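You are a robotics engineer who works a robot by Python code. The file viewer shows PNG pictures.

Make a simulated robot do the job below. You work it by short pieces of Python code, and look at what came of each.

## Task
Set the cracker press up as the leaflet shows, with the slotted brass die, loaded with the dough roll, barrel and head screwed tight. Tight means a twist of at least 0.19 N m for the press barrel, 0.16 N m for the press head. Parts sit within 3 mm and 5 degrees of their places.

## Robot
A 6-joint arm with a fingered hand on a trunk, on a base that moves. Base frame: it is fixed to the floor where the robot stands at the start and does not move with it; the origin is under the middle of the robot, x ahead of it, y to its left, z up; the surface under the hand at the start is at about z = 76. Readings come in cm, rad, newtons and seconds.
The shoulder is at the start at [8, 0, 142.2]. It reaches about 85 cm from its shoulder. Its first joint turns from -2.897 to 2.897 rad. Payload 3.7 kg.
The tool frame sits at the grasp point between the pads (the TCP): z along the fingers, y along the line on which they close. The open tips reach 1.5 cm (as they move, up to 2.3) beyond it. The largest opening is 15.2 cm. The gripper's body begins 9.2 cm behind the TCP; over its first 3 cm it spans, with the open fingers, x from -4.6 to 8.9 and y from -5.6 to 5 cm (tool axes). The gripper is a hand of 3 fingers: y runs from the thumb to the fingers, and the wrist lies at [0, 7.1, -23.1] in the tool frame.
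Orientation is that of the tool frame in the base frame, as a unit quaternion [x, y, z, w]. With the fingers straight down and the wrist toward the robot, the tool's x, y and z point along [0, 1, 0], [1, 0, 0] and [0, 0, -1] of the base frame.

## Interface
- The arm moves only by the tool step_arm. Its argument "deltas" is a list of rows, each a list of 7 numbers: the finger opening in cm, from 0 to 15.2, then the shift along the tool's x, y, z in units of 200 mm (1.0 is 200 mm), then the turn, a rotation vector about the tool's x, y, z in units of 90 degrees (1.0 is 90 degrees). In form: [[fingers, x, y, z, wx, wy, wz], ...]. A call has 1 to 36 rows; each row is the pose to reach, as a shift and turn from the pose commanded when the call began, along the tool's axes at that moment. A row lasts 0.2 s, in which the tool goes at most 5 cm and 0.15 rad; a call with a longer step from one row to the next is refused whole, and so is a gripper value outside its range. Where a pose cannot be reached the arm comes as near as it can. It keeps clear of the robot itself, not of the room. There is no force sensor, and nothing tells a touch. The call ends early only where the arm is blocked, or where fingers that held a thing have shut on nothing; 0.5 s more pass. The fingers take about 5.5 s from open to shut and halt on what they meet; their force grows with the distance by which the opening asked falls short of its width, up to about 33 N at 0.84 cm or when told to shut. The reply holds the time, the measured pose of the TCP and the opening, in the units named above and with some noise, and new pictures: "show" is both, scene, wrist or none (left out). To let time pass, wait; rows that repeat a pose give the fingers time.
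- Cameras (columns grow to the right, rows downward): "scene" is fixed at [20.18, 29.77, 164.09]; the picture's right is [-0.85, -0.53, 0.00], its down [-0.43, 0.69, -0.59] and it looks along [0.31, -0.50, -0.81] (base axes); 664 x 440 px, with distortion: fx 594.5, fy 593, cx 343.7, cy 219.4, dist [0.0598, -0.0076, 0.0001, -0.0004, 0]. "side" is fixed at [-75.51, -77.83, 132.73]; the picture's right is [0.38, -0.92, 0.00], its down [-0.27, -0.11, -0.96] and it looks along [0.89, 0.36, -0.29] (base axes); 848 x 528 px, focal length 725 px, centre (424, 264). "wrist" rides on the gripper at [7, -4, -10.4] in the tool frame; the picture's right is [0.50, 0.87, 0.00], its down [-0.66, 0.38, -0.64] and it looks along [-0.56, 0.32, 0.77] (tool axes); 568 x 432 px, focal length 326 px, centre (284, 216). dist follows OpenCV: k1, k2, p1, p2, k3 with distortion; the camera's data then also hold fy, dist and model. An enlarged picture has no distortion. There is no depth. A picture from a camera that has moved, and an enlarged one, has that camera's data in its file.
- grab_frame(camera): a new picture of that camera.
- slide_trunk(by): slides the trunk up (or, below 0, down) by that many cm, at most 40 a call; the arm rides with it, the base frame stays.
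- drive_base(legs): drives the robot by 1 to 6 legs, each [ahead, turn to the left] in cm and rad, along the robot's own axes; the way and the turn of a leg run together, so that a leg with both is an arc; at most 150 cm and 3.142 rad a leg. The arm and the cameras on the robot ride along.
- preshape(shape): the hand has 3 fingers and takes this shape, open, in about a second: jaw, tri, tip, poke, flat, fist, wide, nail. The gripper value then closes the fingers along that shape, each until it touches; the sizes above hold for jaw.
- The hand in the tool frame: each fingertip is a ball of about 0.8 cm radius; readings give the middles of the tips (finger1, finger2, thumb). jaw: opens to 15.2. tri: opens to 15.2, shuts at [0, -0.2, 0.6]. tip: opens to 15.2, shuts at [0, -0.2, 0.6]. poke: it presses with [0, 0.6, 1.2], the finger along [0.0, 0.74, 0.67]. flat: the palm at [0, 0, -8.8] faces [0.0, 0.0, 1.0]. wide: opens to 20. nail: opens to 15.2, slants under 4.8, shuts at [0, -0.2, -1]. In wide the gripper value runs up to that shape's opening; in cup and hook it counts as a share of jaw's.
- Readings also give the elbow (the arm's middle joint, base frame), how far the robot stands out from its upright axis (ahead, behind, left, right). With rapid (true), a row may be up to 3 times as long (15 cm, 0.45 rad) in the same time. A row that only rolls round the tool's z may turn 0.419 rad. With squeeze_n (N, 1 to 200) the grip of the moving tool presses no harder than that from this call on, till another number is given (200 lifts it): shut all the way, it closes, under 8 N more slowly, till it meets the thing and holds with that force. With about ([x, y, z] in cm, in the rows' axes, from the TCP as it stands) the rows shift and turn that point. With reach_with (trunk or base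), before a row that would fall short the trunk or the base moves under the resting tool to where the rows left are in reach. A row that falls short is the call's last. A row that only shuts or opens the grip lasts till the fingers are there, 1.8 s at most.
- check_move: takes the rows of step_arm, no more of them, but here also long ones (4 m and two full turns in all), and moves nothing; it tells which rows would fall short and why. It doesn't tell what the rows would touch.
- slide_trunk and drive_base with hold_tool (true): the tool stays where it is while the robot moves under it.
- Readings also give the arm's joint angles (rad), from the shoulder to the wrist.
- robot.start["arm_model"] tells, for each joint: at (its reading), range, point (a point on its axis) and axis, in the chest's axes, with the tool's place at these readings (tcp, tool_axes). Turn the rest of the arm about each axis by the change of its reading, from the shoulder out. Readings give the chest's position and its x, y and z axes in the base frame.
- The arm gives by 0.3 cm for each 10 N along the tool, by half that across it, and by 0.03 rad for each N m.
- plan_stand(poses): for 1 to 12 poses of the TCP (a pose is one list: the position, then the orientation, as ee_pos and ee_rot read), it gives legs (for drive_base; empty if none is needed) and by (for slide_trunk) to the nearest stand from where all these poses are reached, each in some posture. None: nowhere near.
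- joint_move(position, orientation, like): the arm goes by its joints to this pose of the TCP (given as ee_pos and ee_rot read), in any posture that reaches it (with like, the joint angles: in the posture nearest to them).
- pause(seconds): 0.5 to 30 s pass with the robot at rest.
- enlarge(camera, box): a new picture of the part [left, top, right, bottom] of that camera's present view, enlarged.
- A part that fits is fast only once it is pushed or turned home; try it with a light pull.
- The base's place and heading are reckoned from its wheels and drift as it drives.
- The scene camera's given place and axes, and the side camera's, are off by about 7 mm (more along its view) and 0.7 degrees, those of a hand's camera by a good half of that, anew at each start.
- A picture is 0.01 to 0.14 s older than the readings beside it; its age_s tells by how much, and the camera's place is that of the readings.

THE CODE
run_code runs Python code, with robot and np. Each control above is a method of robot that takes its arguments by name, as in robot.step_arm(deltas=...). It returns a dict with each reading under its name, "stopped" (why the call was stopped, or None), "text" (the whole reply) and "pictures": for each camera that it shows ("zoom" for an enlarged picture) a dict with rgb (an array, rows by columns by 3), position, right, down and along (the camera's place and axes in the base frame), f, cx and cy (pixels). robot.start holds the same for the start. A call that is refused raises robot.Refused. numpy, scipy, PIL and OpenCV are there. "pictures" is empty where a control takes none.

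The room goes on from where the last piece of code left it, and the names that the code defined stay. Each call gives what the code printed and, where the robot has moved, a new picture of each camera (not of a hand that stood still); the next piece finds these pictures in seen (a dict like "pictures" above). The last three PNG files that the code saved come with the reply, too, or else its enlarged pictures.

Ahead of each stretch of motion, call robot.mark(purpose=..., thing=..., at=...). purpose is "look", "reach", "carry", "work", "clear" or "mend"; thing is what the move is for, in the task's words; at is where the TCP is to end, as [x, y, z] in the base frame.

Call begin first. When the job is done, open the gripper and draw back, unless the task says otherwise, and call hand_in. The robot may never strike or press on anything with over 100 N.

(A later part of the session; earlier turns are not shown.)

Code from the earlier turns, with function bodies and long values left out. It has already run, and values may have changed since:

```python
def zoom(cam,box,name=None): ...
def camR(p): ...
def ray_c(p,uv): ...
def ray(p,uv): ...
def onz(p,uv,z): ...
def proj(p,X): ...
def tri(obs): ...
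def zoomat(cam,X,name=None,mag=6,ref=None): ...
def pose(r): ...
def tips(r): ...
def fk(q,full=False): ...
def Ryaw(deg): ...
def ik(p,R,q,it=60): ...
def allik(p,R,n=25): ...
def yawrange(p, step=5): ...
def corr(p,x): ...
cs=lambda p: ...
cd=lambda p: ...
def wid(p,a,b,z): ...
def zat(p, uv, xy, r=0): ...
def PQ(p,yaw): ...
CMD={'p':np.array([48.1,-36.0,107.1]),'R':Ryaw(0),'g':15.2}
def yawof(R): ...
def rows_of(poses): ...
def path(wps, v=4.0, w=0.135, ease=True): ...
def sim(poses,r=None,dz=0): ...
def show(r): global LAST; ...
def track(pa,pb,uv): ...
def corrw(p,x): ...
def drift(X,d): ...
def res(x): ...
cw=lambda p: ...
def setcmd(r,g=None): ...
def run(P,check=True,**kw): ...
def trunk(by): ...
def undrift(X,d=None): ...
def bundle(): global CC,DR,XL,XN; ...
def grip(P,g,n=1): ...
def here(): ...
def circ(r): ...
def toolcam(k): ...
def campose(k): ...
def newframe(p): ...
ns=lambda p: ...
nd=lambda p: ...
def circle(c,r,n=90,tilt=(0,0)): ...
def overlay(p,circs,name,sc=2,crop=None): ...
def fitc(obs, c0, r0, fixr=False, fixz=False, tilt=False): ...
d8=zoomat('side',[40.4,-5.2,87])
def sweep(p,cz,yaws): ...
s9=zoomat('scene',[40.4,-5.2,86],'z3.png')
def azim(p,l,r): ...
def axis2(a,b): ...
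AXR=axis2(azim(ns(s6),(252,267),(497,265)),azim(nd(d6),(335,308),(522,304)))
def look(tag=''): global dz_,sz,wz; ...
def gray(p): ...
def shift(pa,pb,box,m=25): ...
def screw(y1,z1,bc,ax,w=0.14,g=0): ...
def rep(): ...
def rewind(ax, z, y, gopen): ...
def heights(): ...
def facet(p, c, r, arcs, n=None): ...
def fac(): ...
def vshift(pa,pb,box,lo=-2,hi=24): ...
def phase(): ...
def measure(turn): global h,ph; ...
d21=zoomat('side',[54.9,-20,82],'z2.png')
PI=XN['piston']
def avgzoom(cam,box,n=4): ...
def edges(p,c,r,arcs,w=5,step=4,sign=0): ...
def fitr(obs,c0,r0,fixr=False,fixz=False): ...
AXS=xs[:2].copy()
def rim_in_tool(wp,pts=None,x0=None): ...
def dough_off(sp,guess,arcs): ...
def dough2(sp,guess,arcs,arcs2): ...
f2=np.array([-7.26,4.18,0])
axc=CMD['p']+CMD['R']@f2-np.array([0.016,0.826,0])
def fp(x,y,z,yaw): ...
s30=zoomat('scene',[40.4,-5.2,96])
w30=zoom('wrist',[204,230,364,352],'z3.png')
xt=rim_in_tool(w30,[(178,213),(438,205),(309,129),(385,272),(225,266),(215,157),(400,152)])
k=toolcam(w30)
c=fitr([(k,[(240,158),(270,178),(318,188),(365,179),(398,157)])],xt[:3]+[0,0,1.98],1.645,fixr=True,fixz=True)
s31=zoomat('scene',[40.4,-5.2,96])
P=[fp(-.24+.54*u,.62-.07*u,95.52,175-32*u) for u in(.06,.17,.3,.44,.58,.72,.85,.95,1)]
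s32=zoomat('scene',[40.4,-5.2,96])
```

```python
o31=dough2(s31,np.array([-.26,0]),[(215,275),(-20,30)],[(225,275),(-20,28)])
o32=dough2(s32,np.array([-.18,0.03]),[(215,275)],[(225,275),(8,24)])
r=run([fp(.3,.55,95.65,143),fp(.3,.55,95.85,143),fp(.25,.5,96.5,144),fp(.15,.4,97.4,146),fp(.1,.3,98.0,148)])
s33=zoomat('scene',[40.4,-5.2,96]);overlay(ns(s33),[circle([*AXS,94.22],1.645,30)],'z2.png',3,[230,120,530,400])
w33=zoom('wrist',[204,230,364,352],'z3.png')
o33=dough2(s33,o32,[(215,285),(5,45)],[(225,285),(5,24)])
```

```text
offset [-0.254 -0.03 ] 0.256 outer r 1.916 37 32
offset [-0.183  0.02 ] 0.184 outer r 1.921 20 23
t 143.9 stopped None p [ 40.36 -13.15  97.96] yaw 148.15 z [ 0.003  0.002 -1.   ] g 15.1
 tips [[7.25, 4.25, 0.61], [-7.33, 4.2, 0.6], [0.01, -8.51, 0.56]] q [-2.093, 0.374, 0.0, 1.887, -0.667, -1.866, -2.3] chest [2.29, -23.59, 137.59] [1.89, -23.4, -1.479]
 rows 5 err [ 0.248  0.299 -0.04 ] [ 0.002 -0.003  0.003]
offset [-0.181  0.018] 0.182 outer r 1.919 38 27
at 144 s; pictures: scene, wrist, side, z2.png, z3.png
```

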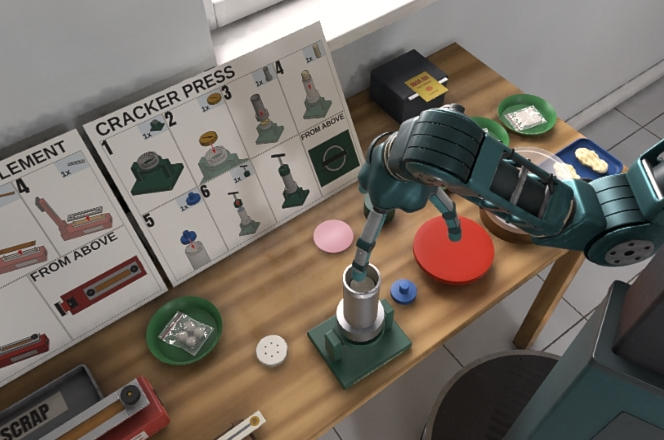

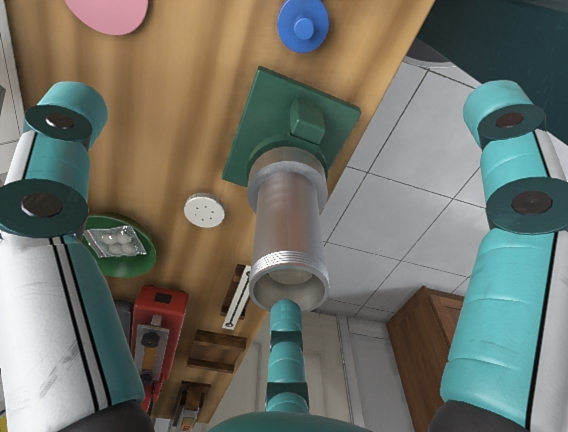

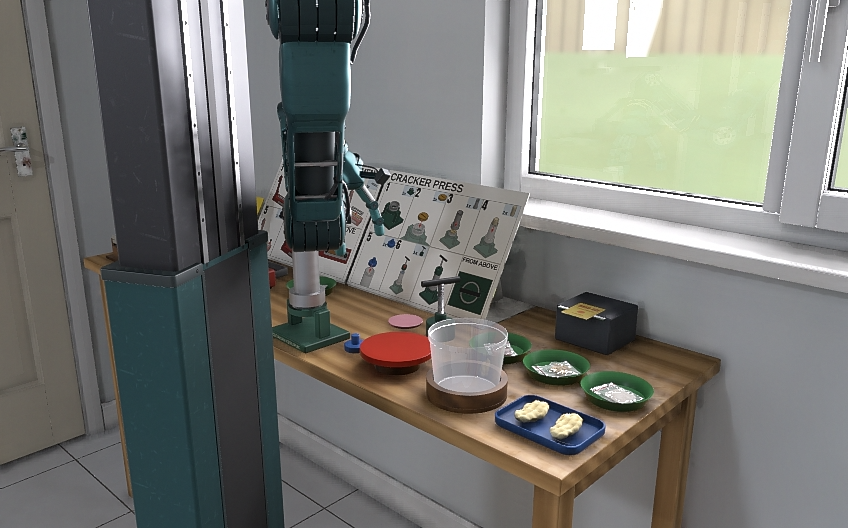

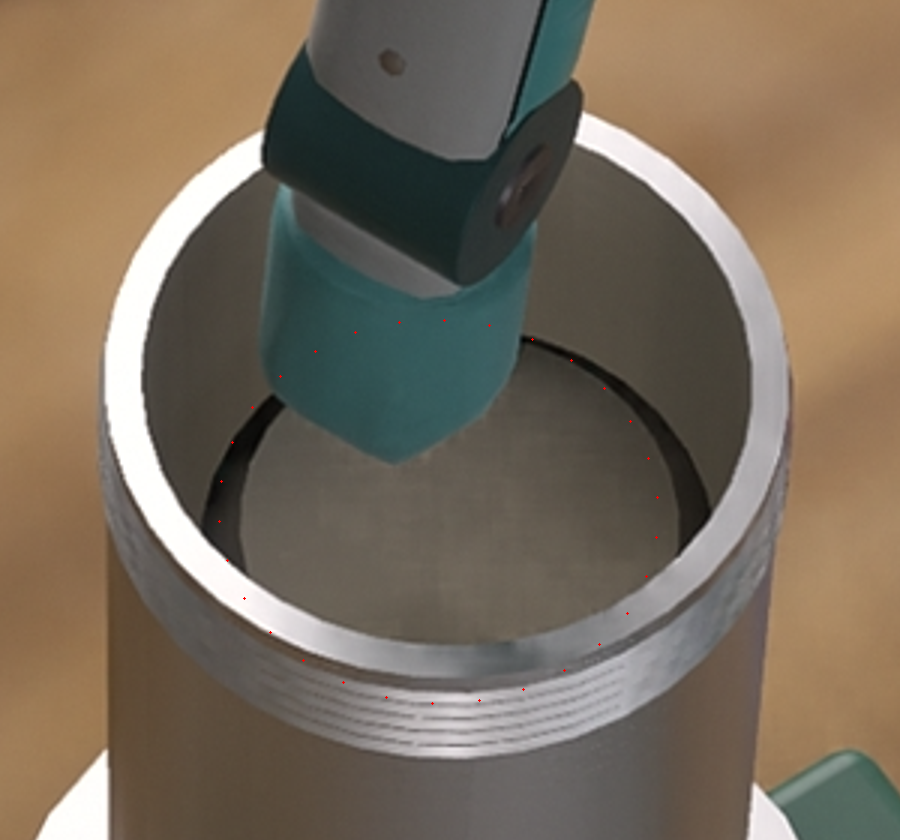

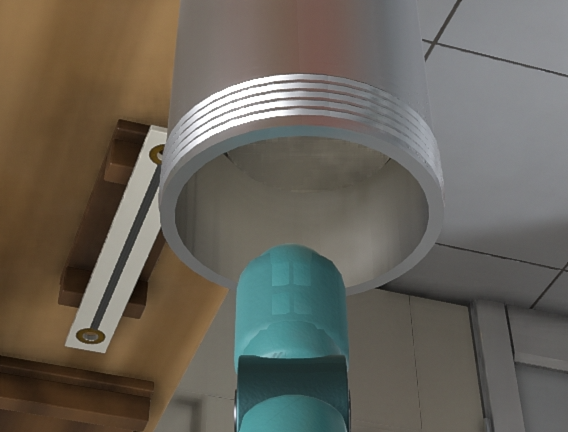

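```python
t=np.array([38.70,-16.80,82.0])
robot.mark(purpose='reach',thing='piston (blue plunger disc)',at=[38.76,-16.7,79.15])
p=CMD['p'].copy()
P1=[(p+(np.r_[t[:2],99.0]-p)*np.array([u,u,min(1,3*u+.3)]),Ryaw(148-5*u),15.2-0.55*(i+1)) for i,u in enumerate((.05,.15,.3,.47,.64,.8,.92))]
zs=[98.7,98,97,95.7,94.2,92.6,91,89.4,87.8,86.3,85,83.9,83,82.35,82]
P=P1+[(np.r_[t[:2],z],Ryaw(np.interp(z,[82,85,98.7],[120,121,142.5])),max(3.2,11.35-0.55*(i+1))) for i,z in enumerate(zs)]
print(sim(P)[::3])
r=run(P);R34=r
w34=zoom('wrist',[184,90,384,242],'z1.png')
d34=zoomat('side',[38.7,-15,90],'z2.png',3)
s34=zoomat('scene',[38.7,-16.7,82],'z3.png',4)
print(campose(w34)[0],proj(cw(w34),PI))
```

```text
[[-2.089  0.374  1.907 -0.673 -1.887 -2.315  1.   ]
 [-2.069  0.358  1.96  -0.689 -1.923 -2.329  1.   ]
 [-2.047  0.331  2.005 -0.702 -1.945 -2.332  1.   ]
 [-2.046  0.303  1.961 -0.712 -1.92  -2.244  1.   ]
 [-2.052  0.265  1.831 -0.722 -1.862 -2.046  1.   ]
 [-2.055  0.249  1.664 -0.721 -1.805 -1.826  1.   ]
 [-2.055  0.251  1.512 -0.71  -1.744 -1.664  1.   ]
 [-2.055  0.252  1.438 -0.704 -1.696 -1.608  1.   ]]
t 148.7 stopped None p [ 38.69 -16.63  81.98] yaw 120.02 z [ 0.004  0.001 -1.   ] g 3.23
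 tips [[2.1, 1.24, 0.51], [-2.1, 1.22, 0.59], [0.03, -2.32, 0.61]] q [-2.058, 0.253, 0.0, 1.435, -0.705, -1.691, -1.6] chest [2.27, -23.58, 137.59] [1.9, -23.4, -1.479]
 rows 22 err [-0.01  0.17 -0.02] [ 0.001 -0.004  0.   ]
[ 38.594 -16.6    81.903] [283.192 237.618]
at 149 s; pictures: scene, wrist, side, z1.png, z2.png, z3.png
```

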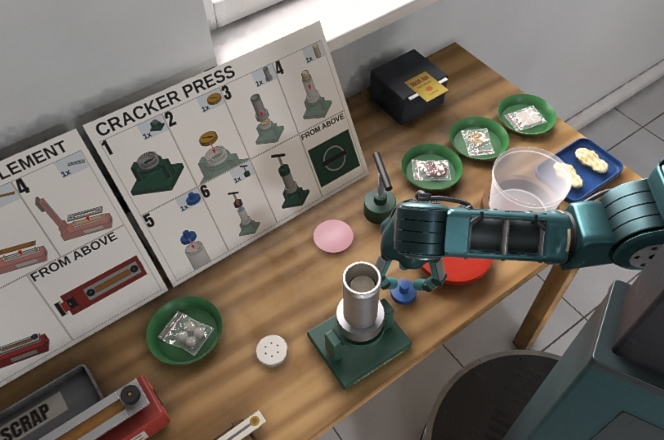

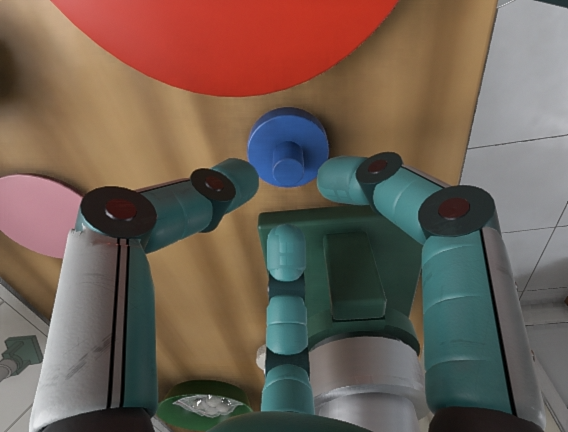

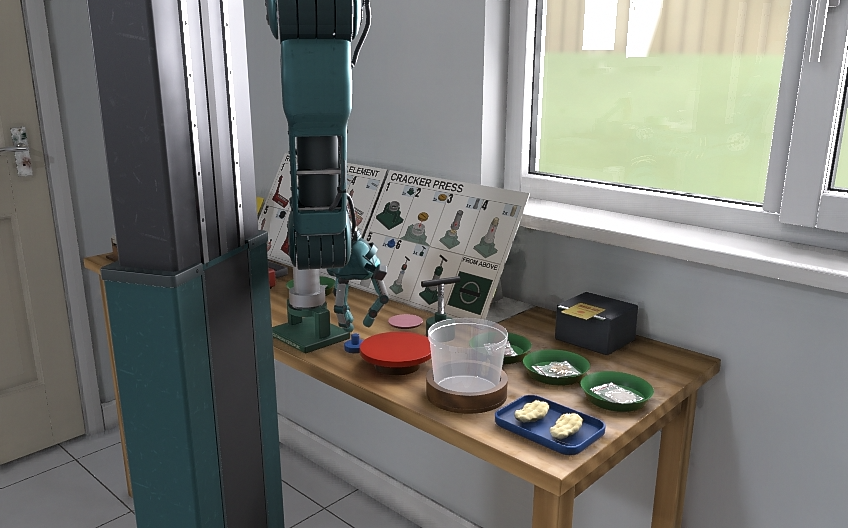

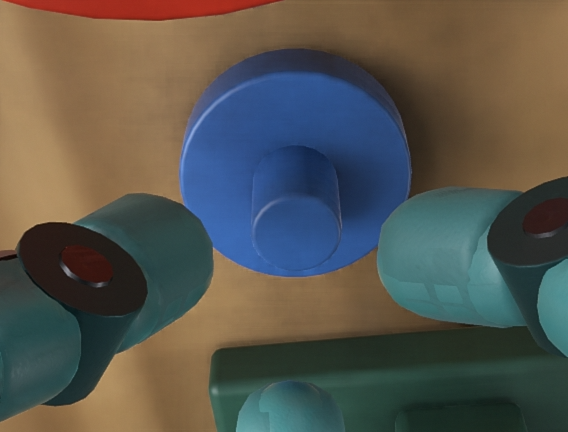

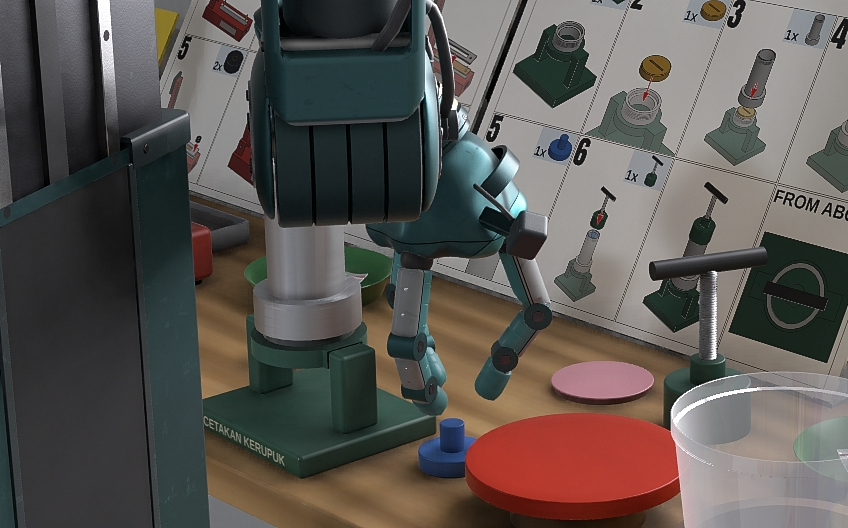

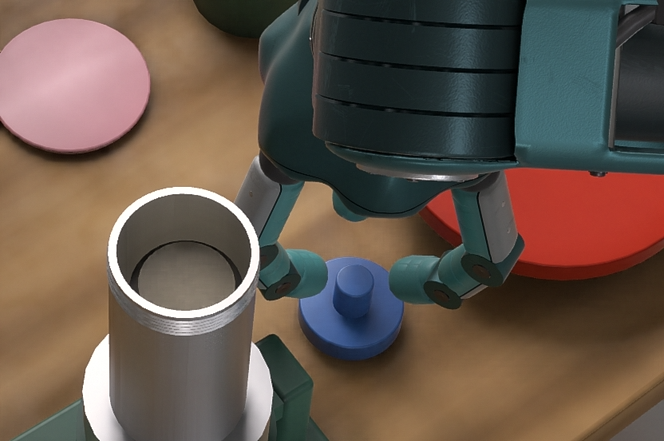

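```python
k=toolcam(w34);zt=81.94-79.1
c=onz(k,(296,233.5),zt);print(c,'disc D',wid(k,(180,176),(411,172),zt+2.0),onz(k,(295.5,180),zt+1.95))
d=Ryaw(120)@np.r_[c[:2],0];print(d)
t=CMD['p']+d;t[2]=79.15
r=run(grip(path([(*t,120,2.7)],v=1.2),0),squeeze_n=6);cp=circ(r);R35=r
w35=zoom('wrist',[184,110,384,262],'z1.png')
d35=zoomat('side',[38.7,-16.7,80],'z2.png')
print(campose(w35)[0])
```

```text
[ 0.092 -0.012  2.84 ] disc D 4.39 [0.071 0.023 4.79 ]
[-0.074 -0.057  0.   ]
t 151.3 stopped None p [ 38.6  -16.56  79.14] yaw 120.02 z [ 0.004  0.001 -1.   ] g 1.17
 tips [[1.34, 0.76, 0.6], [-1.11, 0.57, 0.64], [-0.02, -1.27, 0.61]] q [-2.058, 0.258, 0.0, 1.316, -0.7, -1.607, -1.529] chest [2.28, -23.58, 137.58] [1.9, -23.4, -1.479]
 rows 6 err [-0.026  0.297 -0.01 ] [ 0.001 -0.004  0.   ]
 tip circle centre (tool) [0.16  0.08  0.617] r 1.36 base [ 38.424 -16.571  78.523]
[ 38.638 -16.721  79.195]
at 151 s; pictures: scene, wrist, side, z1.png, z2.png
```

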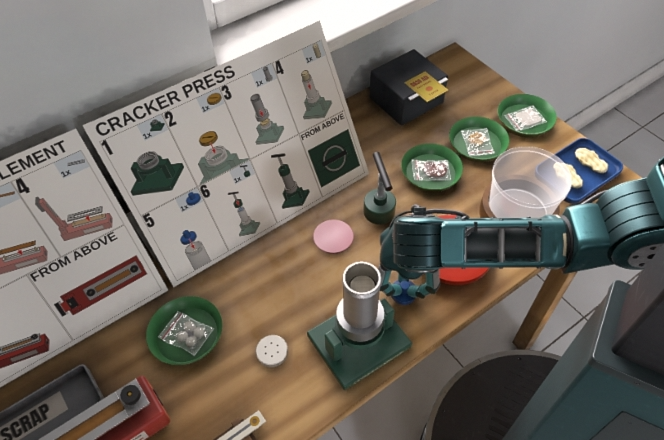

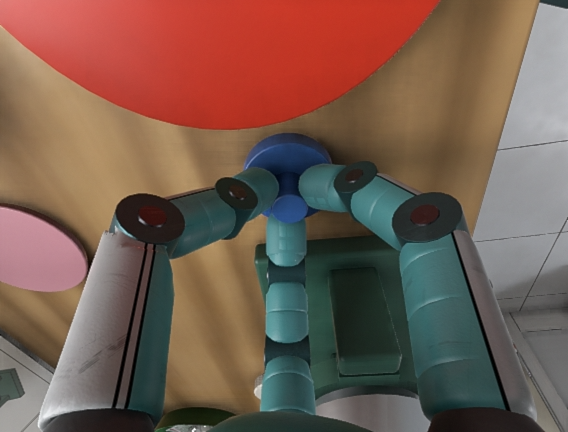

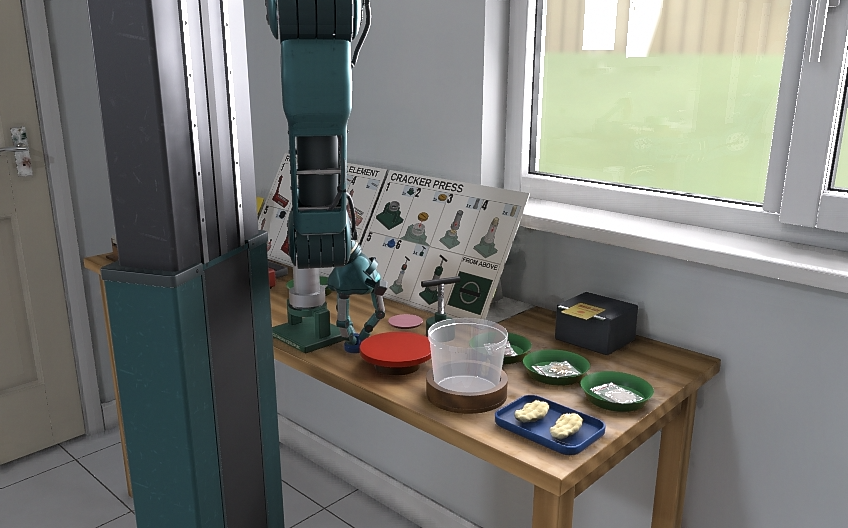

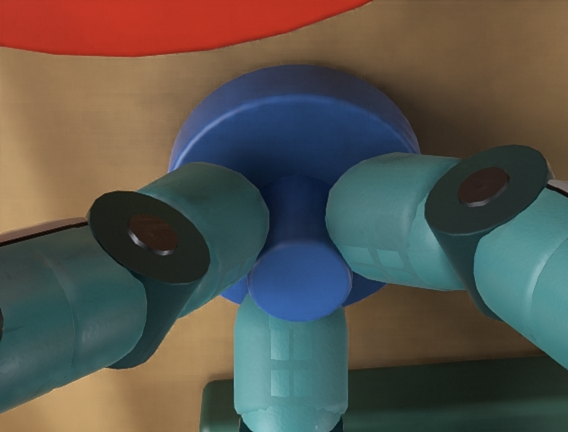

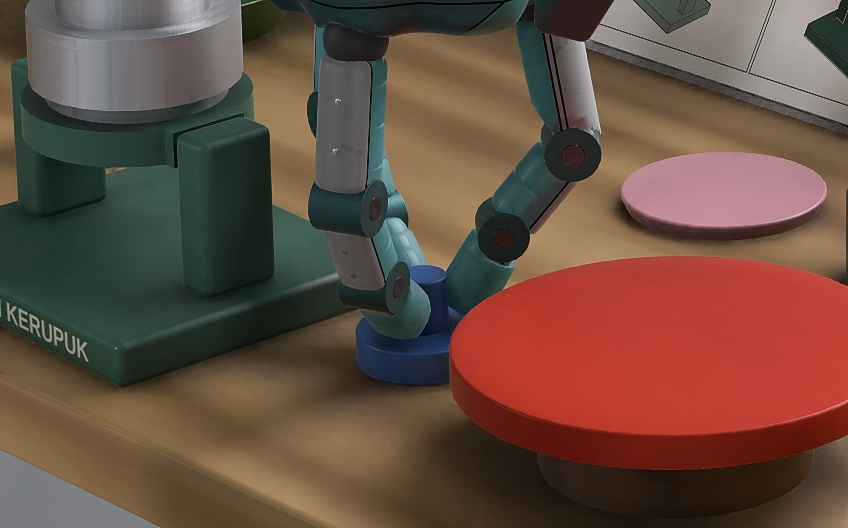

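```python
pc=onz(toolcam(w35),(300,282.5),0.07);pc[2]=0;print(pc)
AXC=np.array([40.35,-5.38,0])
t=AXC-Ryaw(150)@pc
robot.mark(purpose='carry',thing='piston (blue plunger disc)',at=[float(t[0]),float(t[1]),97.4])
r=trunk(9.7);p=CMD['p']
r=run(path([(p[0]+.2,p[1]+1.5,96,132,0),(t[0]-.5,t[1]-4.5,101.3,144,0),(t[0],t[1],99.95,150,0)],v=3));circ(r);R36=r
def look2():
    global wz,dz_,sz
    wz=zoom('wrist',[184,100,384,252],'z1.png')
    dz_=zoomat('side',[40.4,-5.3,95]);sz=zoomat('scene',[40.4,-5.2,96])
    overlay(nd(dz_),[],'z2.png',4,[300,90,550,290]);overlay(ns(sz),[],'z3.png',3,[230,90,530,400])
    p,R=campose(wz);print(' cam pose',p,'%.2f'%yawof(R),R[:,2])
look2()
w36=zoom('wrist',[184,110,384,262]);print(shift(w35,w36,(250,235,352,322)),shift(w35,w36,(230,70,370,150)))
```

```text
[-0.016  0.074  0.   ]
t 153.0 stopped None p [ 38.66 -16.77  88.71] yaw 120.02 z [ 0.004  0.001 -1.   ] g 1.19
 tips [[1.34, 0.76, 0.6], [-1.11, 0.57, 0.64], [-0.02, -1.27, 0.61]] q [-2.058, 0.26, 0.0, 1.314, -0.7, -1.606, -1.527] chest [2.22, -23.51, 147.43] [1.9, -23.4, -1.479]
 err [ 0.034  0.087 -0.14 ]
t 155.2 stopped None p [40.31 -5.2  99.98] yaw 149.84 z [ 0.005 -0.001 -1.   ] g 1.2
 tips [[1.34, 0.76, 0.6], [-1.11, 0.57, 0.64], [-0.02, -1.27, 0.61]] q [-2.243, 0.426, 0.0, 1.484, -0.674, -1.655, -1.997] chest [2.21, -23.51, 147.43] [1.9, -23.4, -1.479]
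 rows 9 err [-0.096  0.231  0.03 ] [-0.001 -0.005 -0.003]
 tip circle centre (tool) [0.16  0.08  0.617] r 1.36 base [40.164 -5.3   99.363]
 cam pose [40.4   -5.285 99.826] 149.81 [ 0.005 -0.002 -1.   ]
[-13.322  25.      0.321] [19.002 -6.498  0.553]
at 155 s; pictures: scene, wrist, side, z1.png, z2.png, z3.png
```

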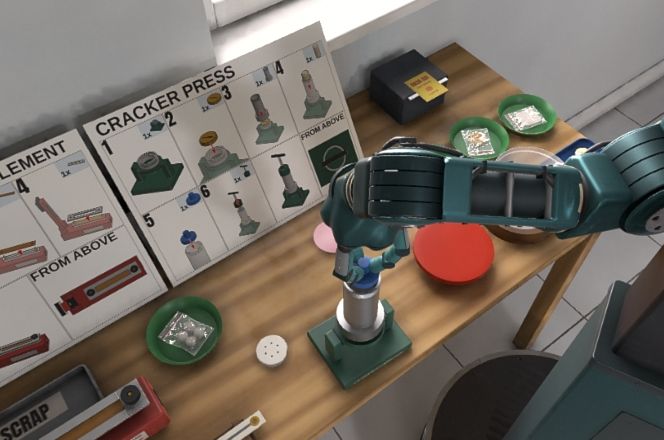

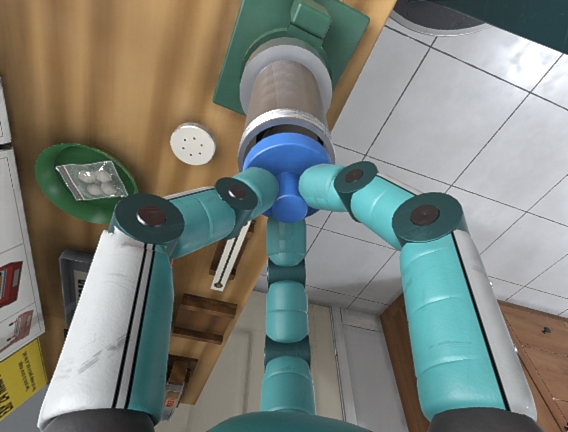

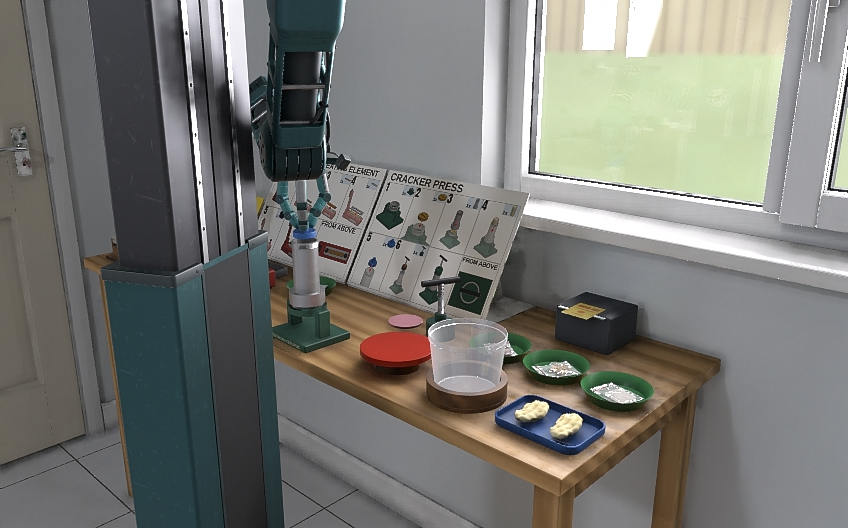

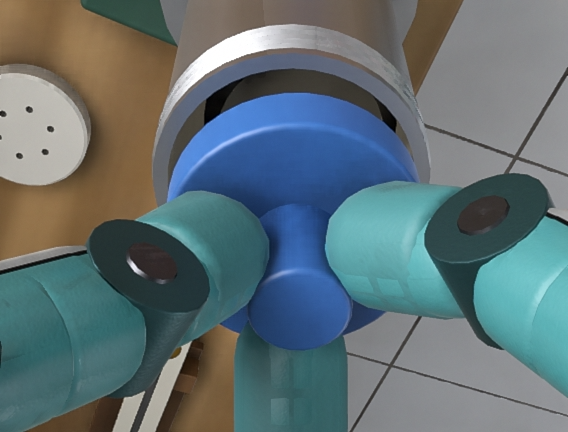

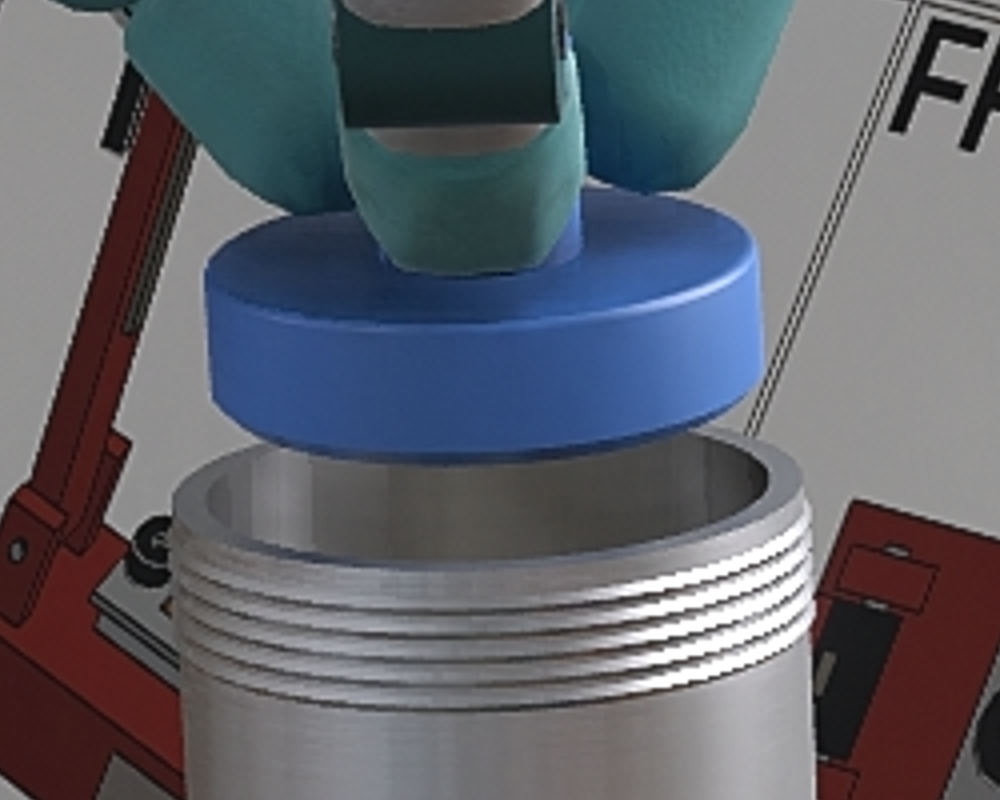

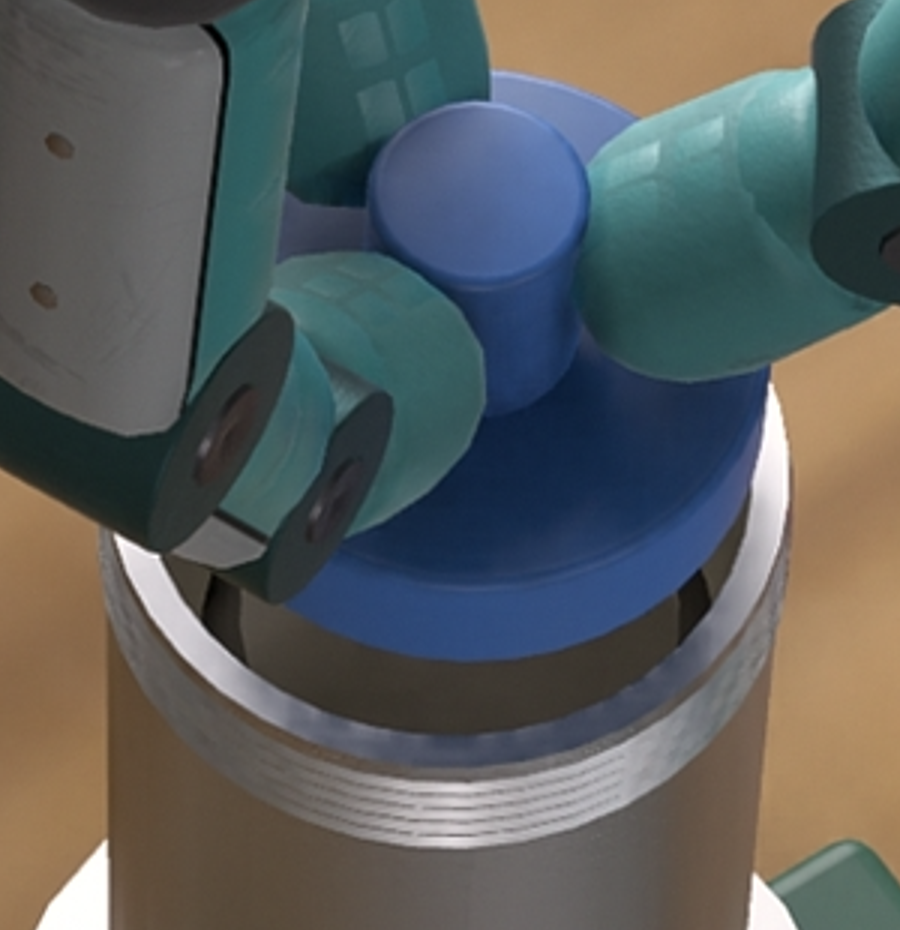

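```python
fD=lambda x,y:(300+x/4,90+y/4);fS=lambda x,y:(230+x/3,90+y/3)
a0=axis2(azim(ns(sz),fS(98,468),fS(793,472)),azim(nd(dz_),fD(173,505),fD(804,482)))
print('stem',axis2(azim(ns(sz),fS(366,197),fS(590,200)),azim(nd(dz_),fD(204,280),fD(759,255)))-a0)
print('disc low',axis2(azim(ns(sz),fS(366,197),fS(590,200)),azim(nd(dz_),fD(211,398),fD(765,375)))-a0)
xp=fitr([(ns(sz),[fS(470,660),fS(380,650),fS(300,612),fS(600,637),fS(700,568),fS(750,490)])],np.r_[AXS,96.9],2.2,fixr=True,fixz=True)
xq=fitr([(ns(sz),[fS(450,735),fS(163,558),fS(750,490),fS(250,668),fS(660,660)])],np.r_[AXS,96.2],2.238,fixr=True,fixz=True);print(xp[:2]-xq[:2])
print(zat(nd(dz_),fD(490,465),AXS,2.08))
```

```text
stem [-0.113 -0.103]
disc low [-0.11  -0.109]
   [40.489 -5.617 96.9    2.2  ] med 0.25 8
   [40.508 -5.406 96.2    2.238] med 0.25 7
[-0.019 -0.211]
96.94
at 155 s; pictures: none, as the robot has not moved
```

```python
t=CMD['p']+[0.06,0.10,-1.3]
r=run(path([(t[0],t[1],t[2]+0.85,150,0),(*t,150,0)],v=0.45));circ(r)
look2()
```

```text
t 156.9 stopped None p [40.6  -5.13 98.51] yaw 150.16 z [ 0.004  0.    -1.   ] g 1.19
 tips [[1.34, 0.76, 0.6], [-1.11, 0.57, 0.64], [0.05, -1.35, 0.65]] q [-2.241, 0.422, 0.0, 1.435, -0.668, -1.609, -1.97] chest [2.18, -23.5, 147.42] [1.9, -23.4, -1.479]
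 rows 5 err [ 0.134  0.201 -0.14 ] [ 0.    -0.004  0.003]
 tip circle centre (tool) [0.164 0.029 0.63 ] r 1.38 base [40.496 -5.258 97.879]
 cam pose [40.608 -5.185 98.491] 150.14 [ 0.005 -0.    -1.   ]
at 157 s; pictures: scene, wrist, side, z1.png, z2.png, z3.png
```

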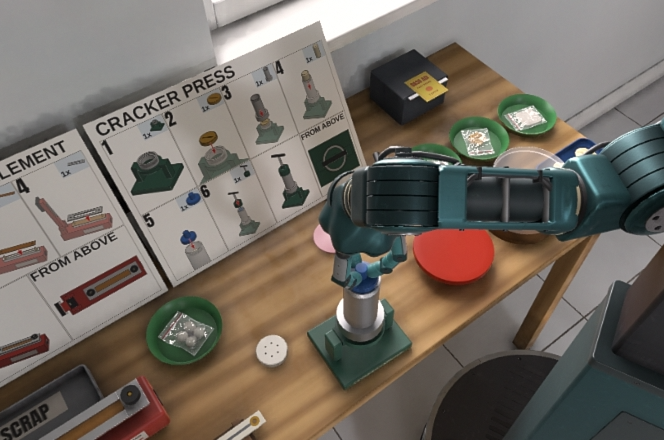

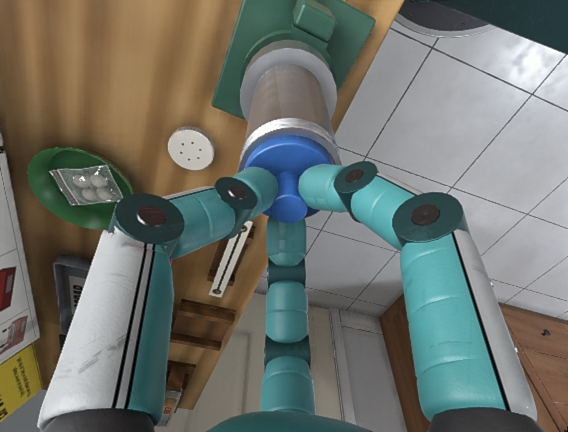

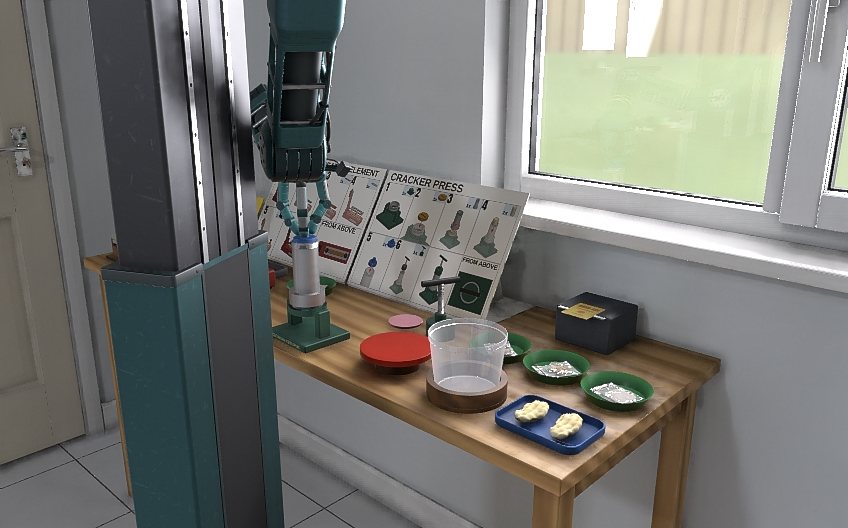

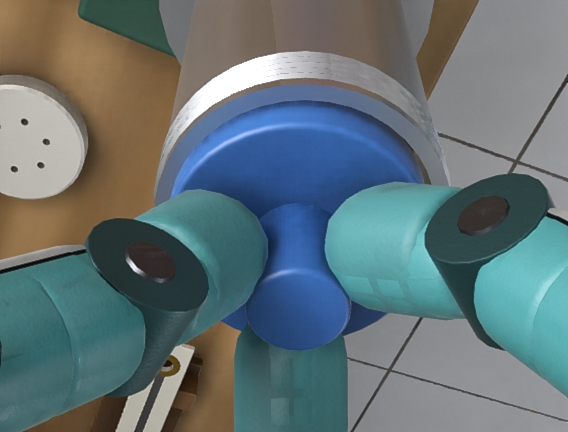

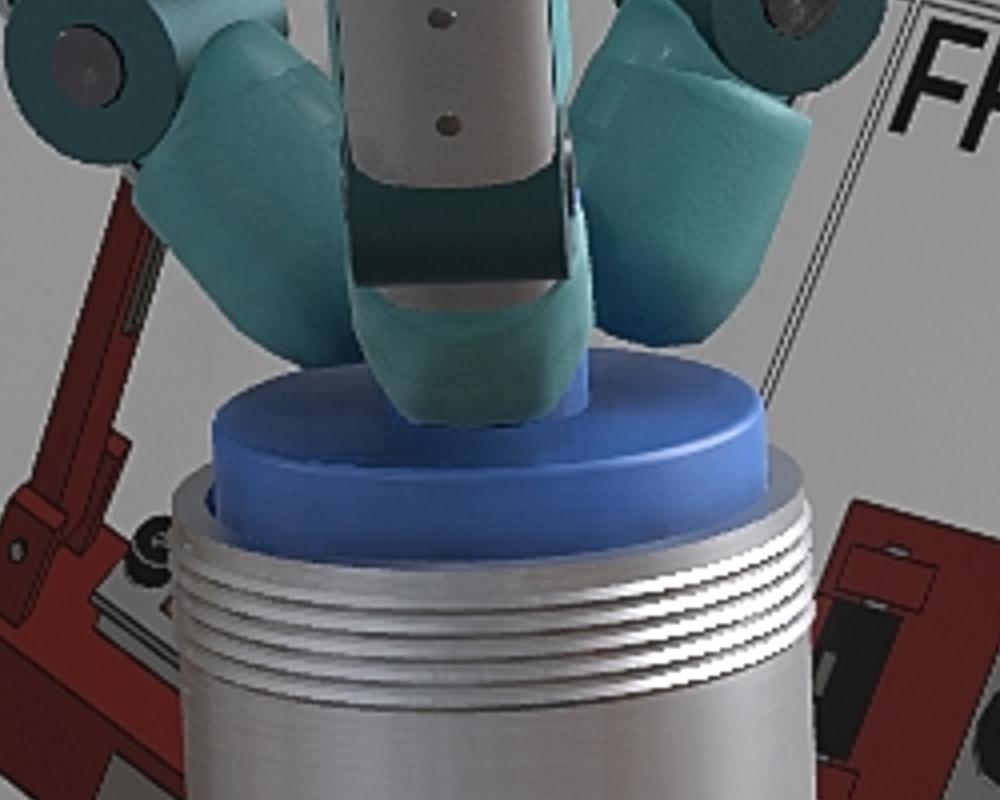

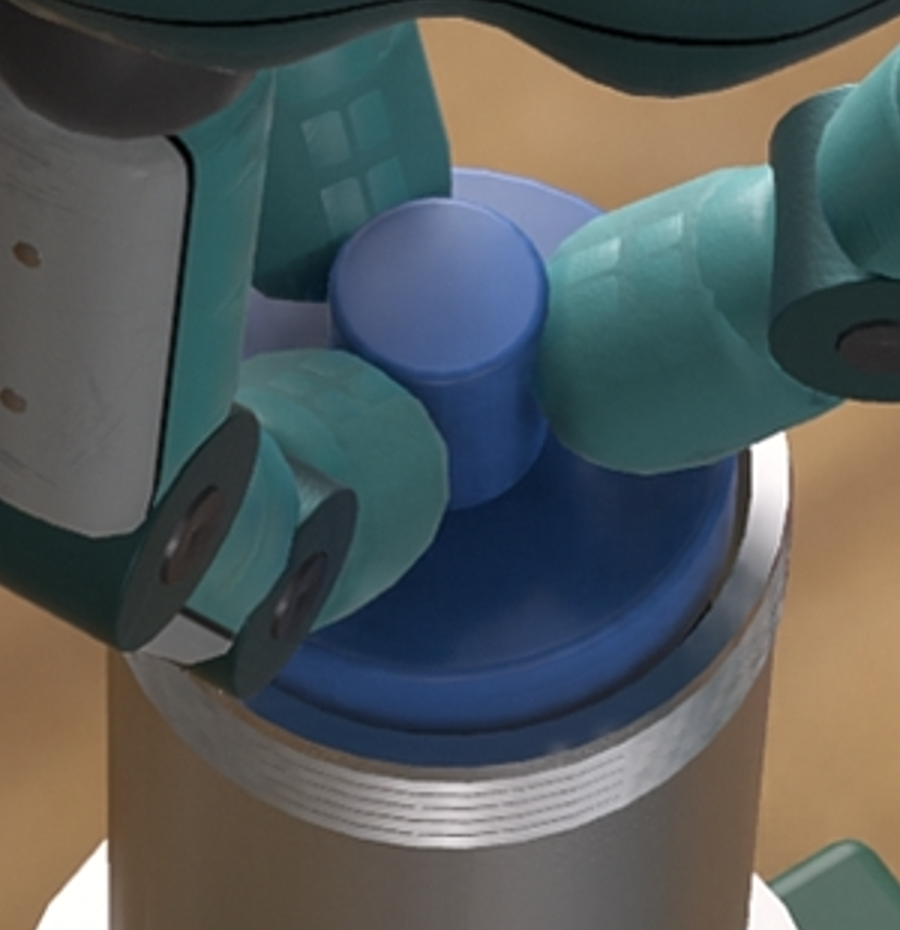

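```python
t=CMD['p']+[-0.05,0.0,-1.3]
r=run(path([(*t,150,0)],v=0.5));circ(r)
robot.mark(purpose='clear',thing='piston (blue plunger disc)',at=t.tolist())
r=run([(t,Ryaw(150),1.9),(t+[0,0,.3],Ryaw(150),2.2)])
look2()
```

```text
t 158.4 stopped None p [40.54 -5.07 97.34] yaw 150.26 z [ 0.004  0.    -1.   ] g 1.2
 tips [[1.34, 0.76, 0.6], [-1.11, 0.57, 0.64], [0.05, -1.35, 0.65]] q [-2.243, 0.417, 0.0, 1.396, -0.667, -1.576, -1.943] chest [2.22, -23.5, 147.43] [1.9, -23.4, -1.479]
 rows 5 err [ 0.124  0.261 -0.01 ] [ 0.    -0.004  0.004]
 tip circle centre (tool) [0.164 0.029 0.63 ] r 1.38 base [40.436 -5.198 96.709]
t 159.9 stopped None p [40.5  -5.09 97.61] yaw 150.26 z [ 0.004  0.    -1.   ] g 2.23
 tips [[1.6, 0.93, 0.57], [-1.67, 0.88, 0.64], [0.04, -1.91, 0.58]] q [-2.243, 0.417, 0.0, 1.407, -0.667, -1.583, -1.95] chest [2.22, -23.5, 147.42] [1.9, -23.4, -1.479]
 rows 2 err [ 0.084  0.241 -0.04 ] [ 0.    -0.004  0.004]
 cam pose [40.367 -5.378 97.586] 150.09 [ 0.005  0.    -1.   ]
at 160 s; pictures: scene, wrist, side, z1.png, z2.png, z3.png
```

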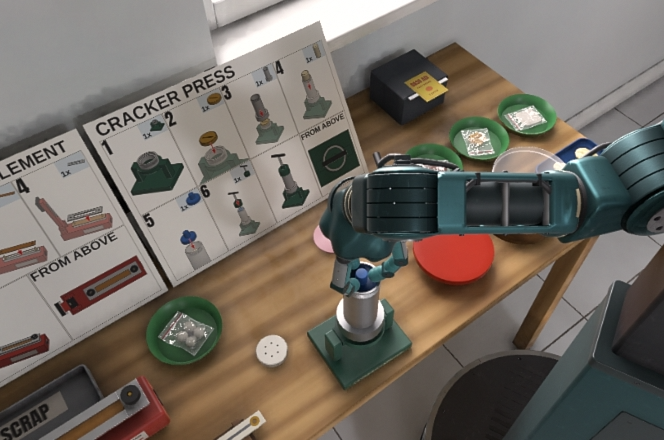

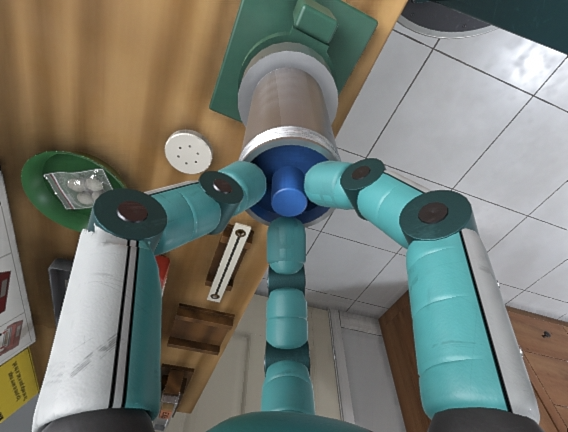

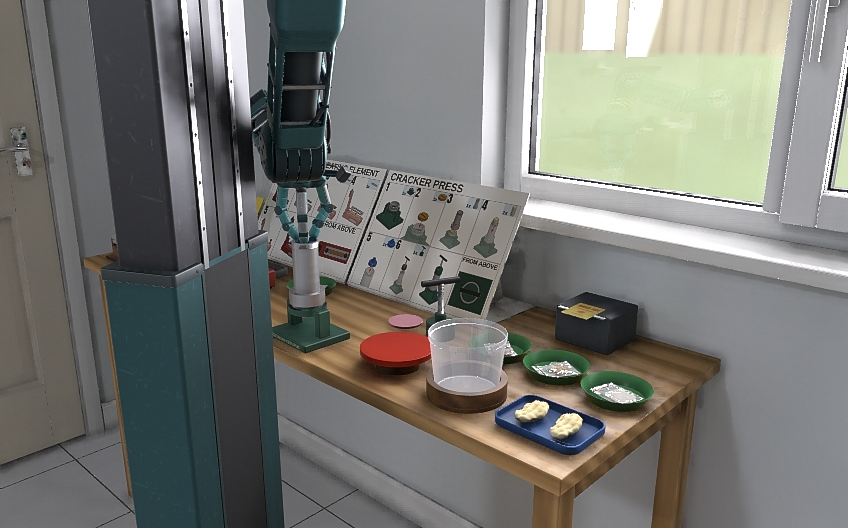

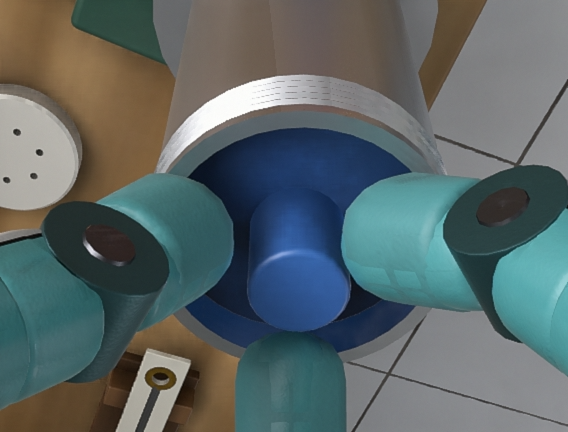

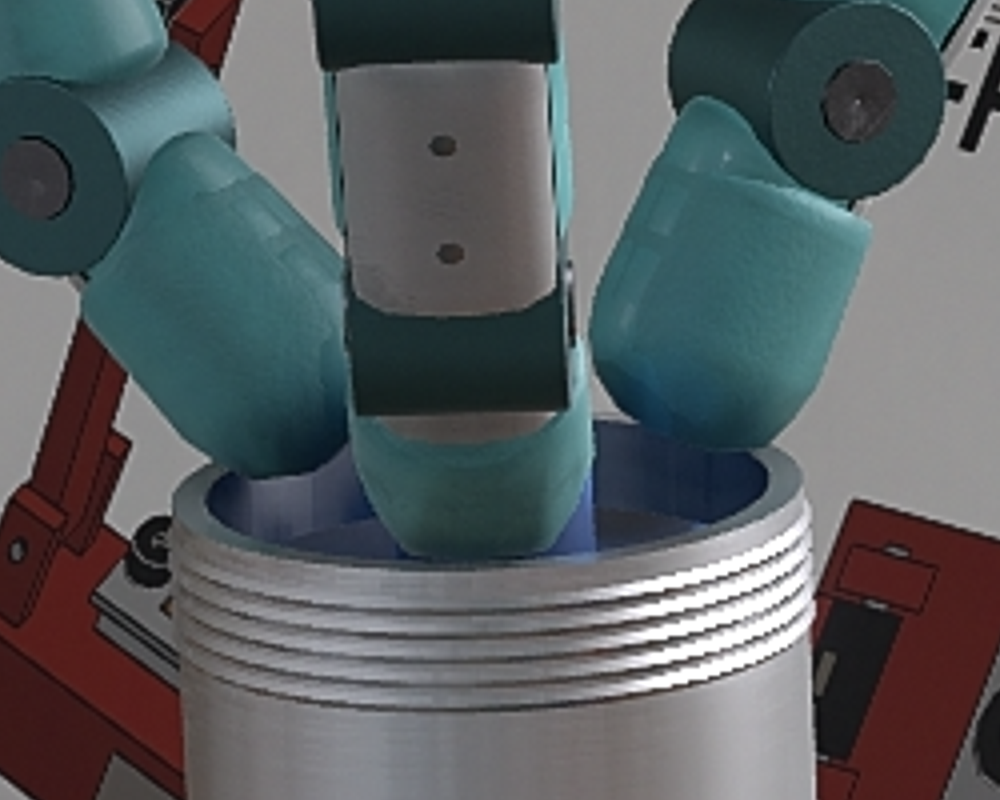

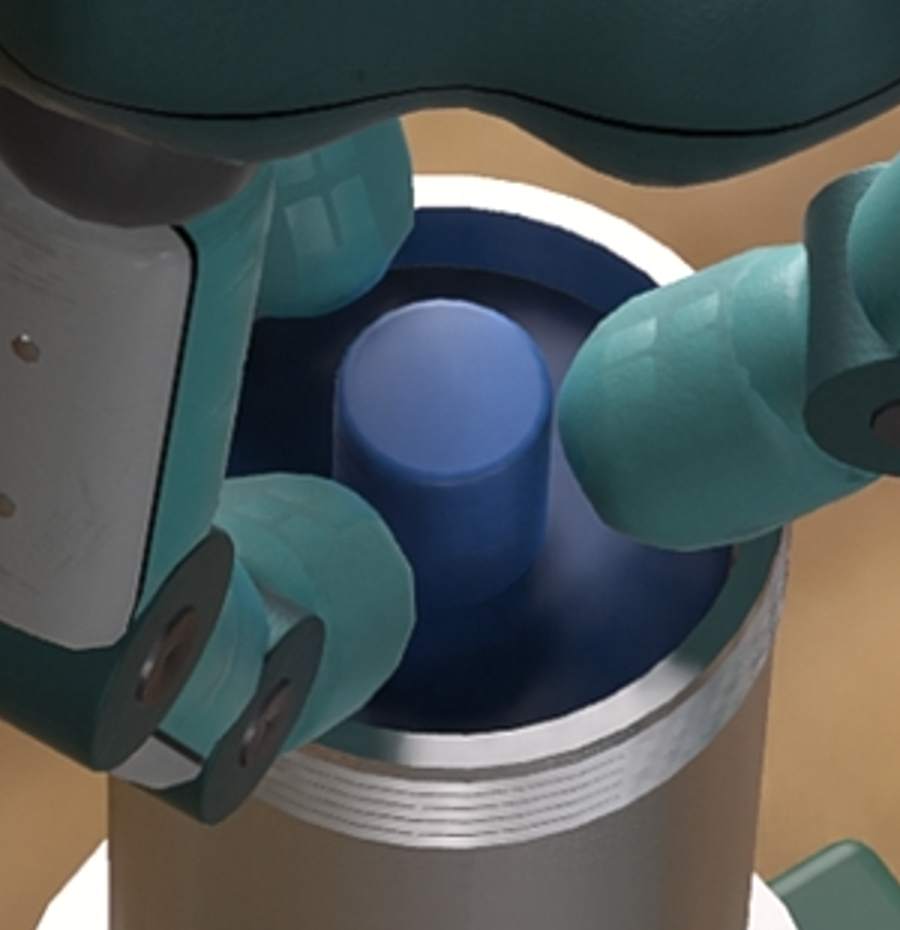

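```python
for z in(99,100,101,102.5): 
    o=sweep([40.4,-5.35,z],147.4,np.arange(209,95,-1.));print(z,o[0],o[-1])
HC=np.array([50.93,-29.62,90.9])
robot.mark(purpose='reach',thing='press head',at=[50.98,-29.53,81.2])
p=CMD['p']
P=path([(p[0]+.15,p[1]-.4,99.6,149,3),(44,-14,99.2,132,6),(*HC,101,8.5)],v=2.6,w=0.1)
print(sim(P)[::3])
r=run(P);R40=r
w40=zoom('wrist',[144,30,424,243],'z1.png')
d40=zoomat('side',[40.4,-5.3,95]);s40=zoomat('scene',[40.4,-5.2,96])
overlay(nd(d40),[],'z2.png',4,[300,90,550,290]);overlay(ns(s40),[],'z3.png',3,[230,90,530,400])
print(campose(w40)[0])
```

```text
99 207.0 105.0
100 207.0 109.0
101 207.0 112.0
102.5 207.0 117.0
[[-2.235  0.418  1.441 -0.665 -1.614 -1.972  1.   ]
 [-2.106  0.409  1.484 -0.686 -1.688 -1.934  1.   ]
 [-1.941  0.423  1.422 -0.698 -1.698 -1.847  1.   ]
 [-1.79   0.473  1.219 -0.697 -1.622 -1.698  1.   ]
 [-1.676  0.576  0.889 -0.701 -1.482 -1.511  1.   ]]
t 163.1 stopped None p [ 51.02 -29.51  90.77] yaw 101.02 z [-0.002 -0.    -1.   ] g 8.36
 tips [[4.33, 2.48, 0.6], [-4.26, 2.51, 0.6], [-0.07, -5.01, 0.58]] q [-1.67, 0.6, 0.0, 0.824, -0.702, -1.459, -1.477] chest [2.24, -23.51, 147.43] [1.9, -23.4, -1.479]
 rows 14 err [ 0.09  0.11 -0.13] [-0.     0.002  0.   ]
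[ 50.938 -29.537  90.508]
at 163 s; pictures: scene, wrist, side, z1.png, z2.png, z3.png
```

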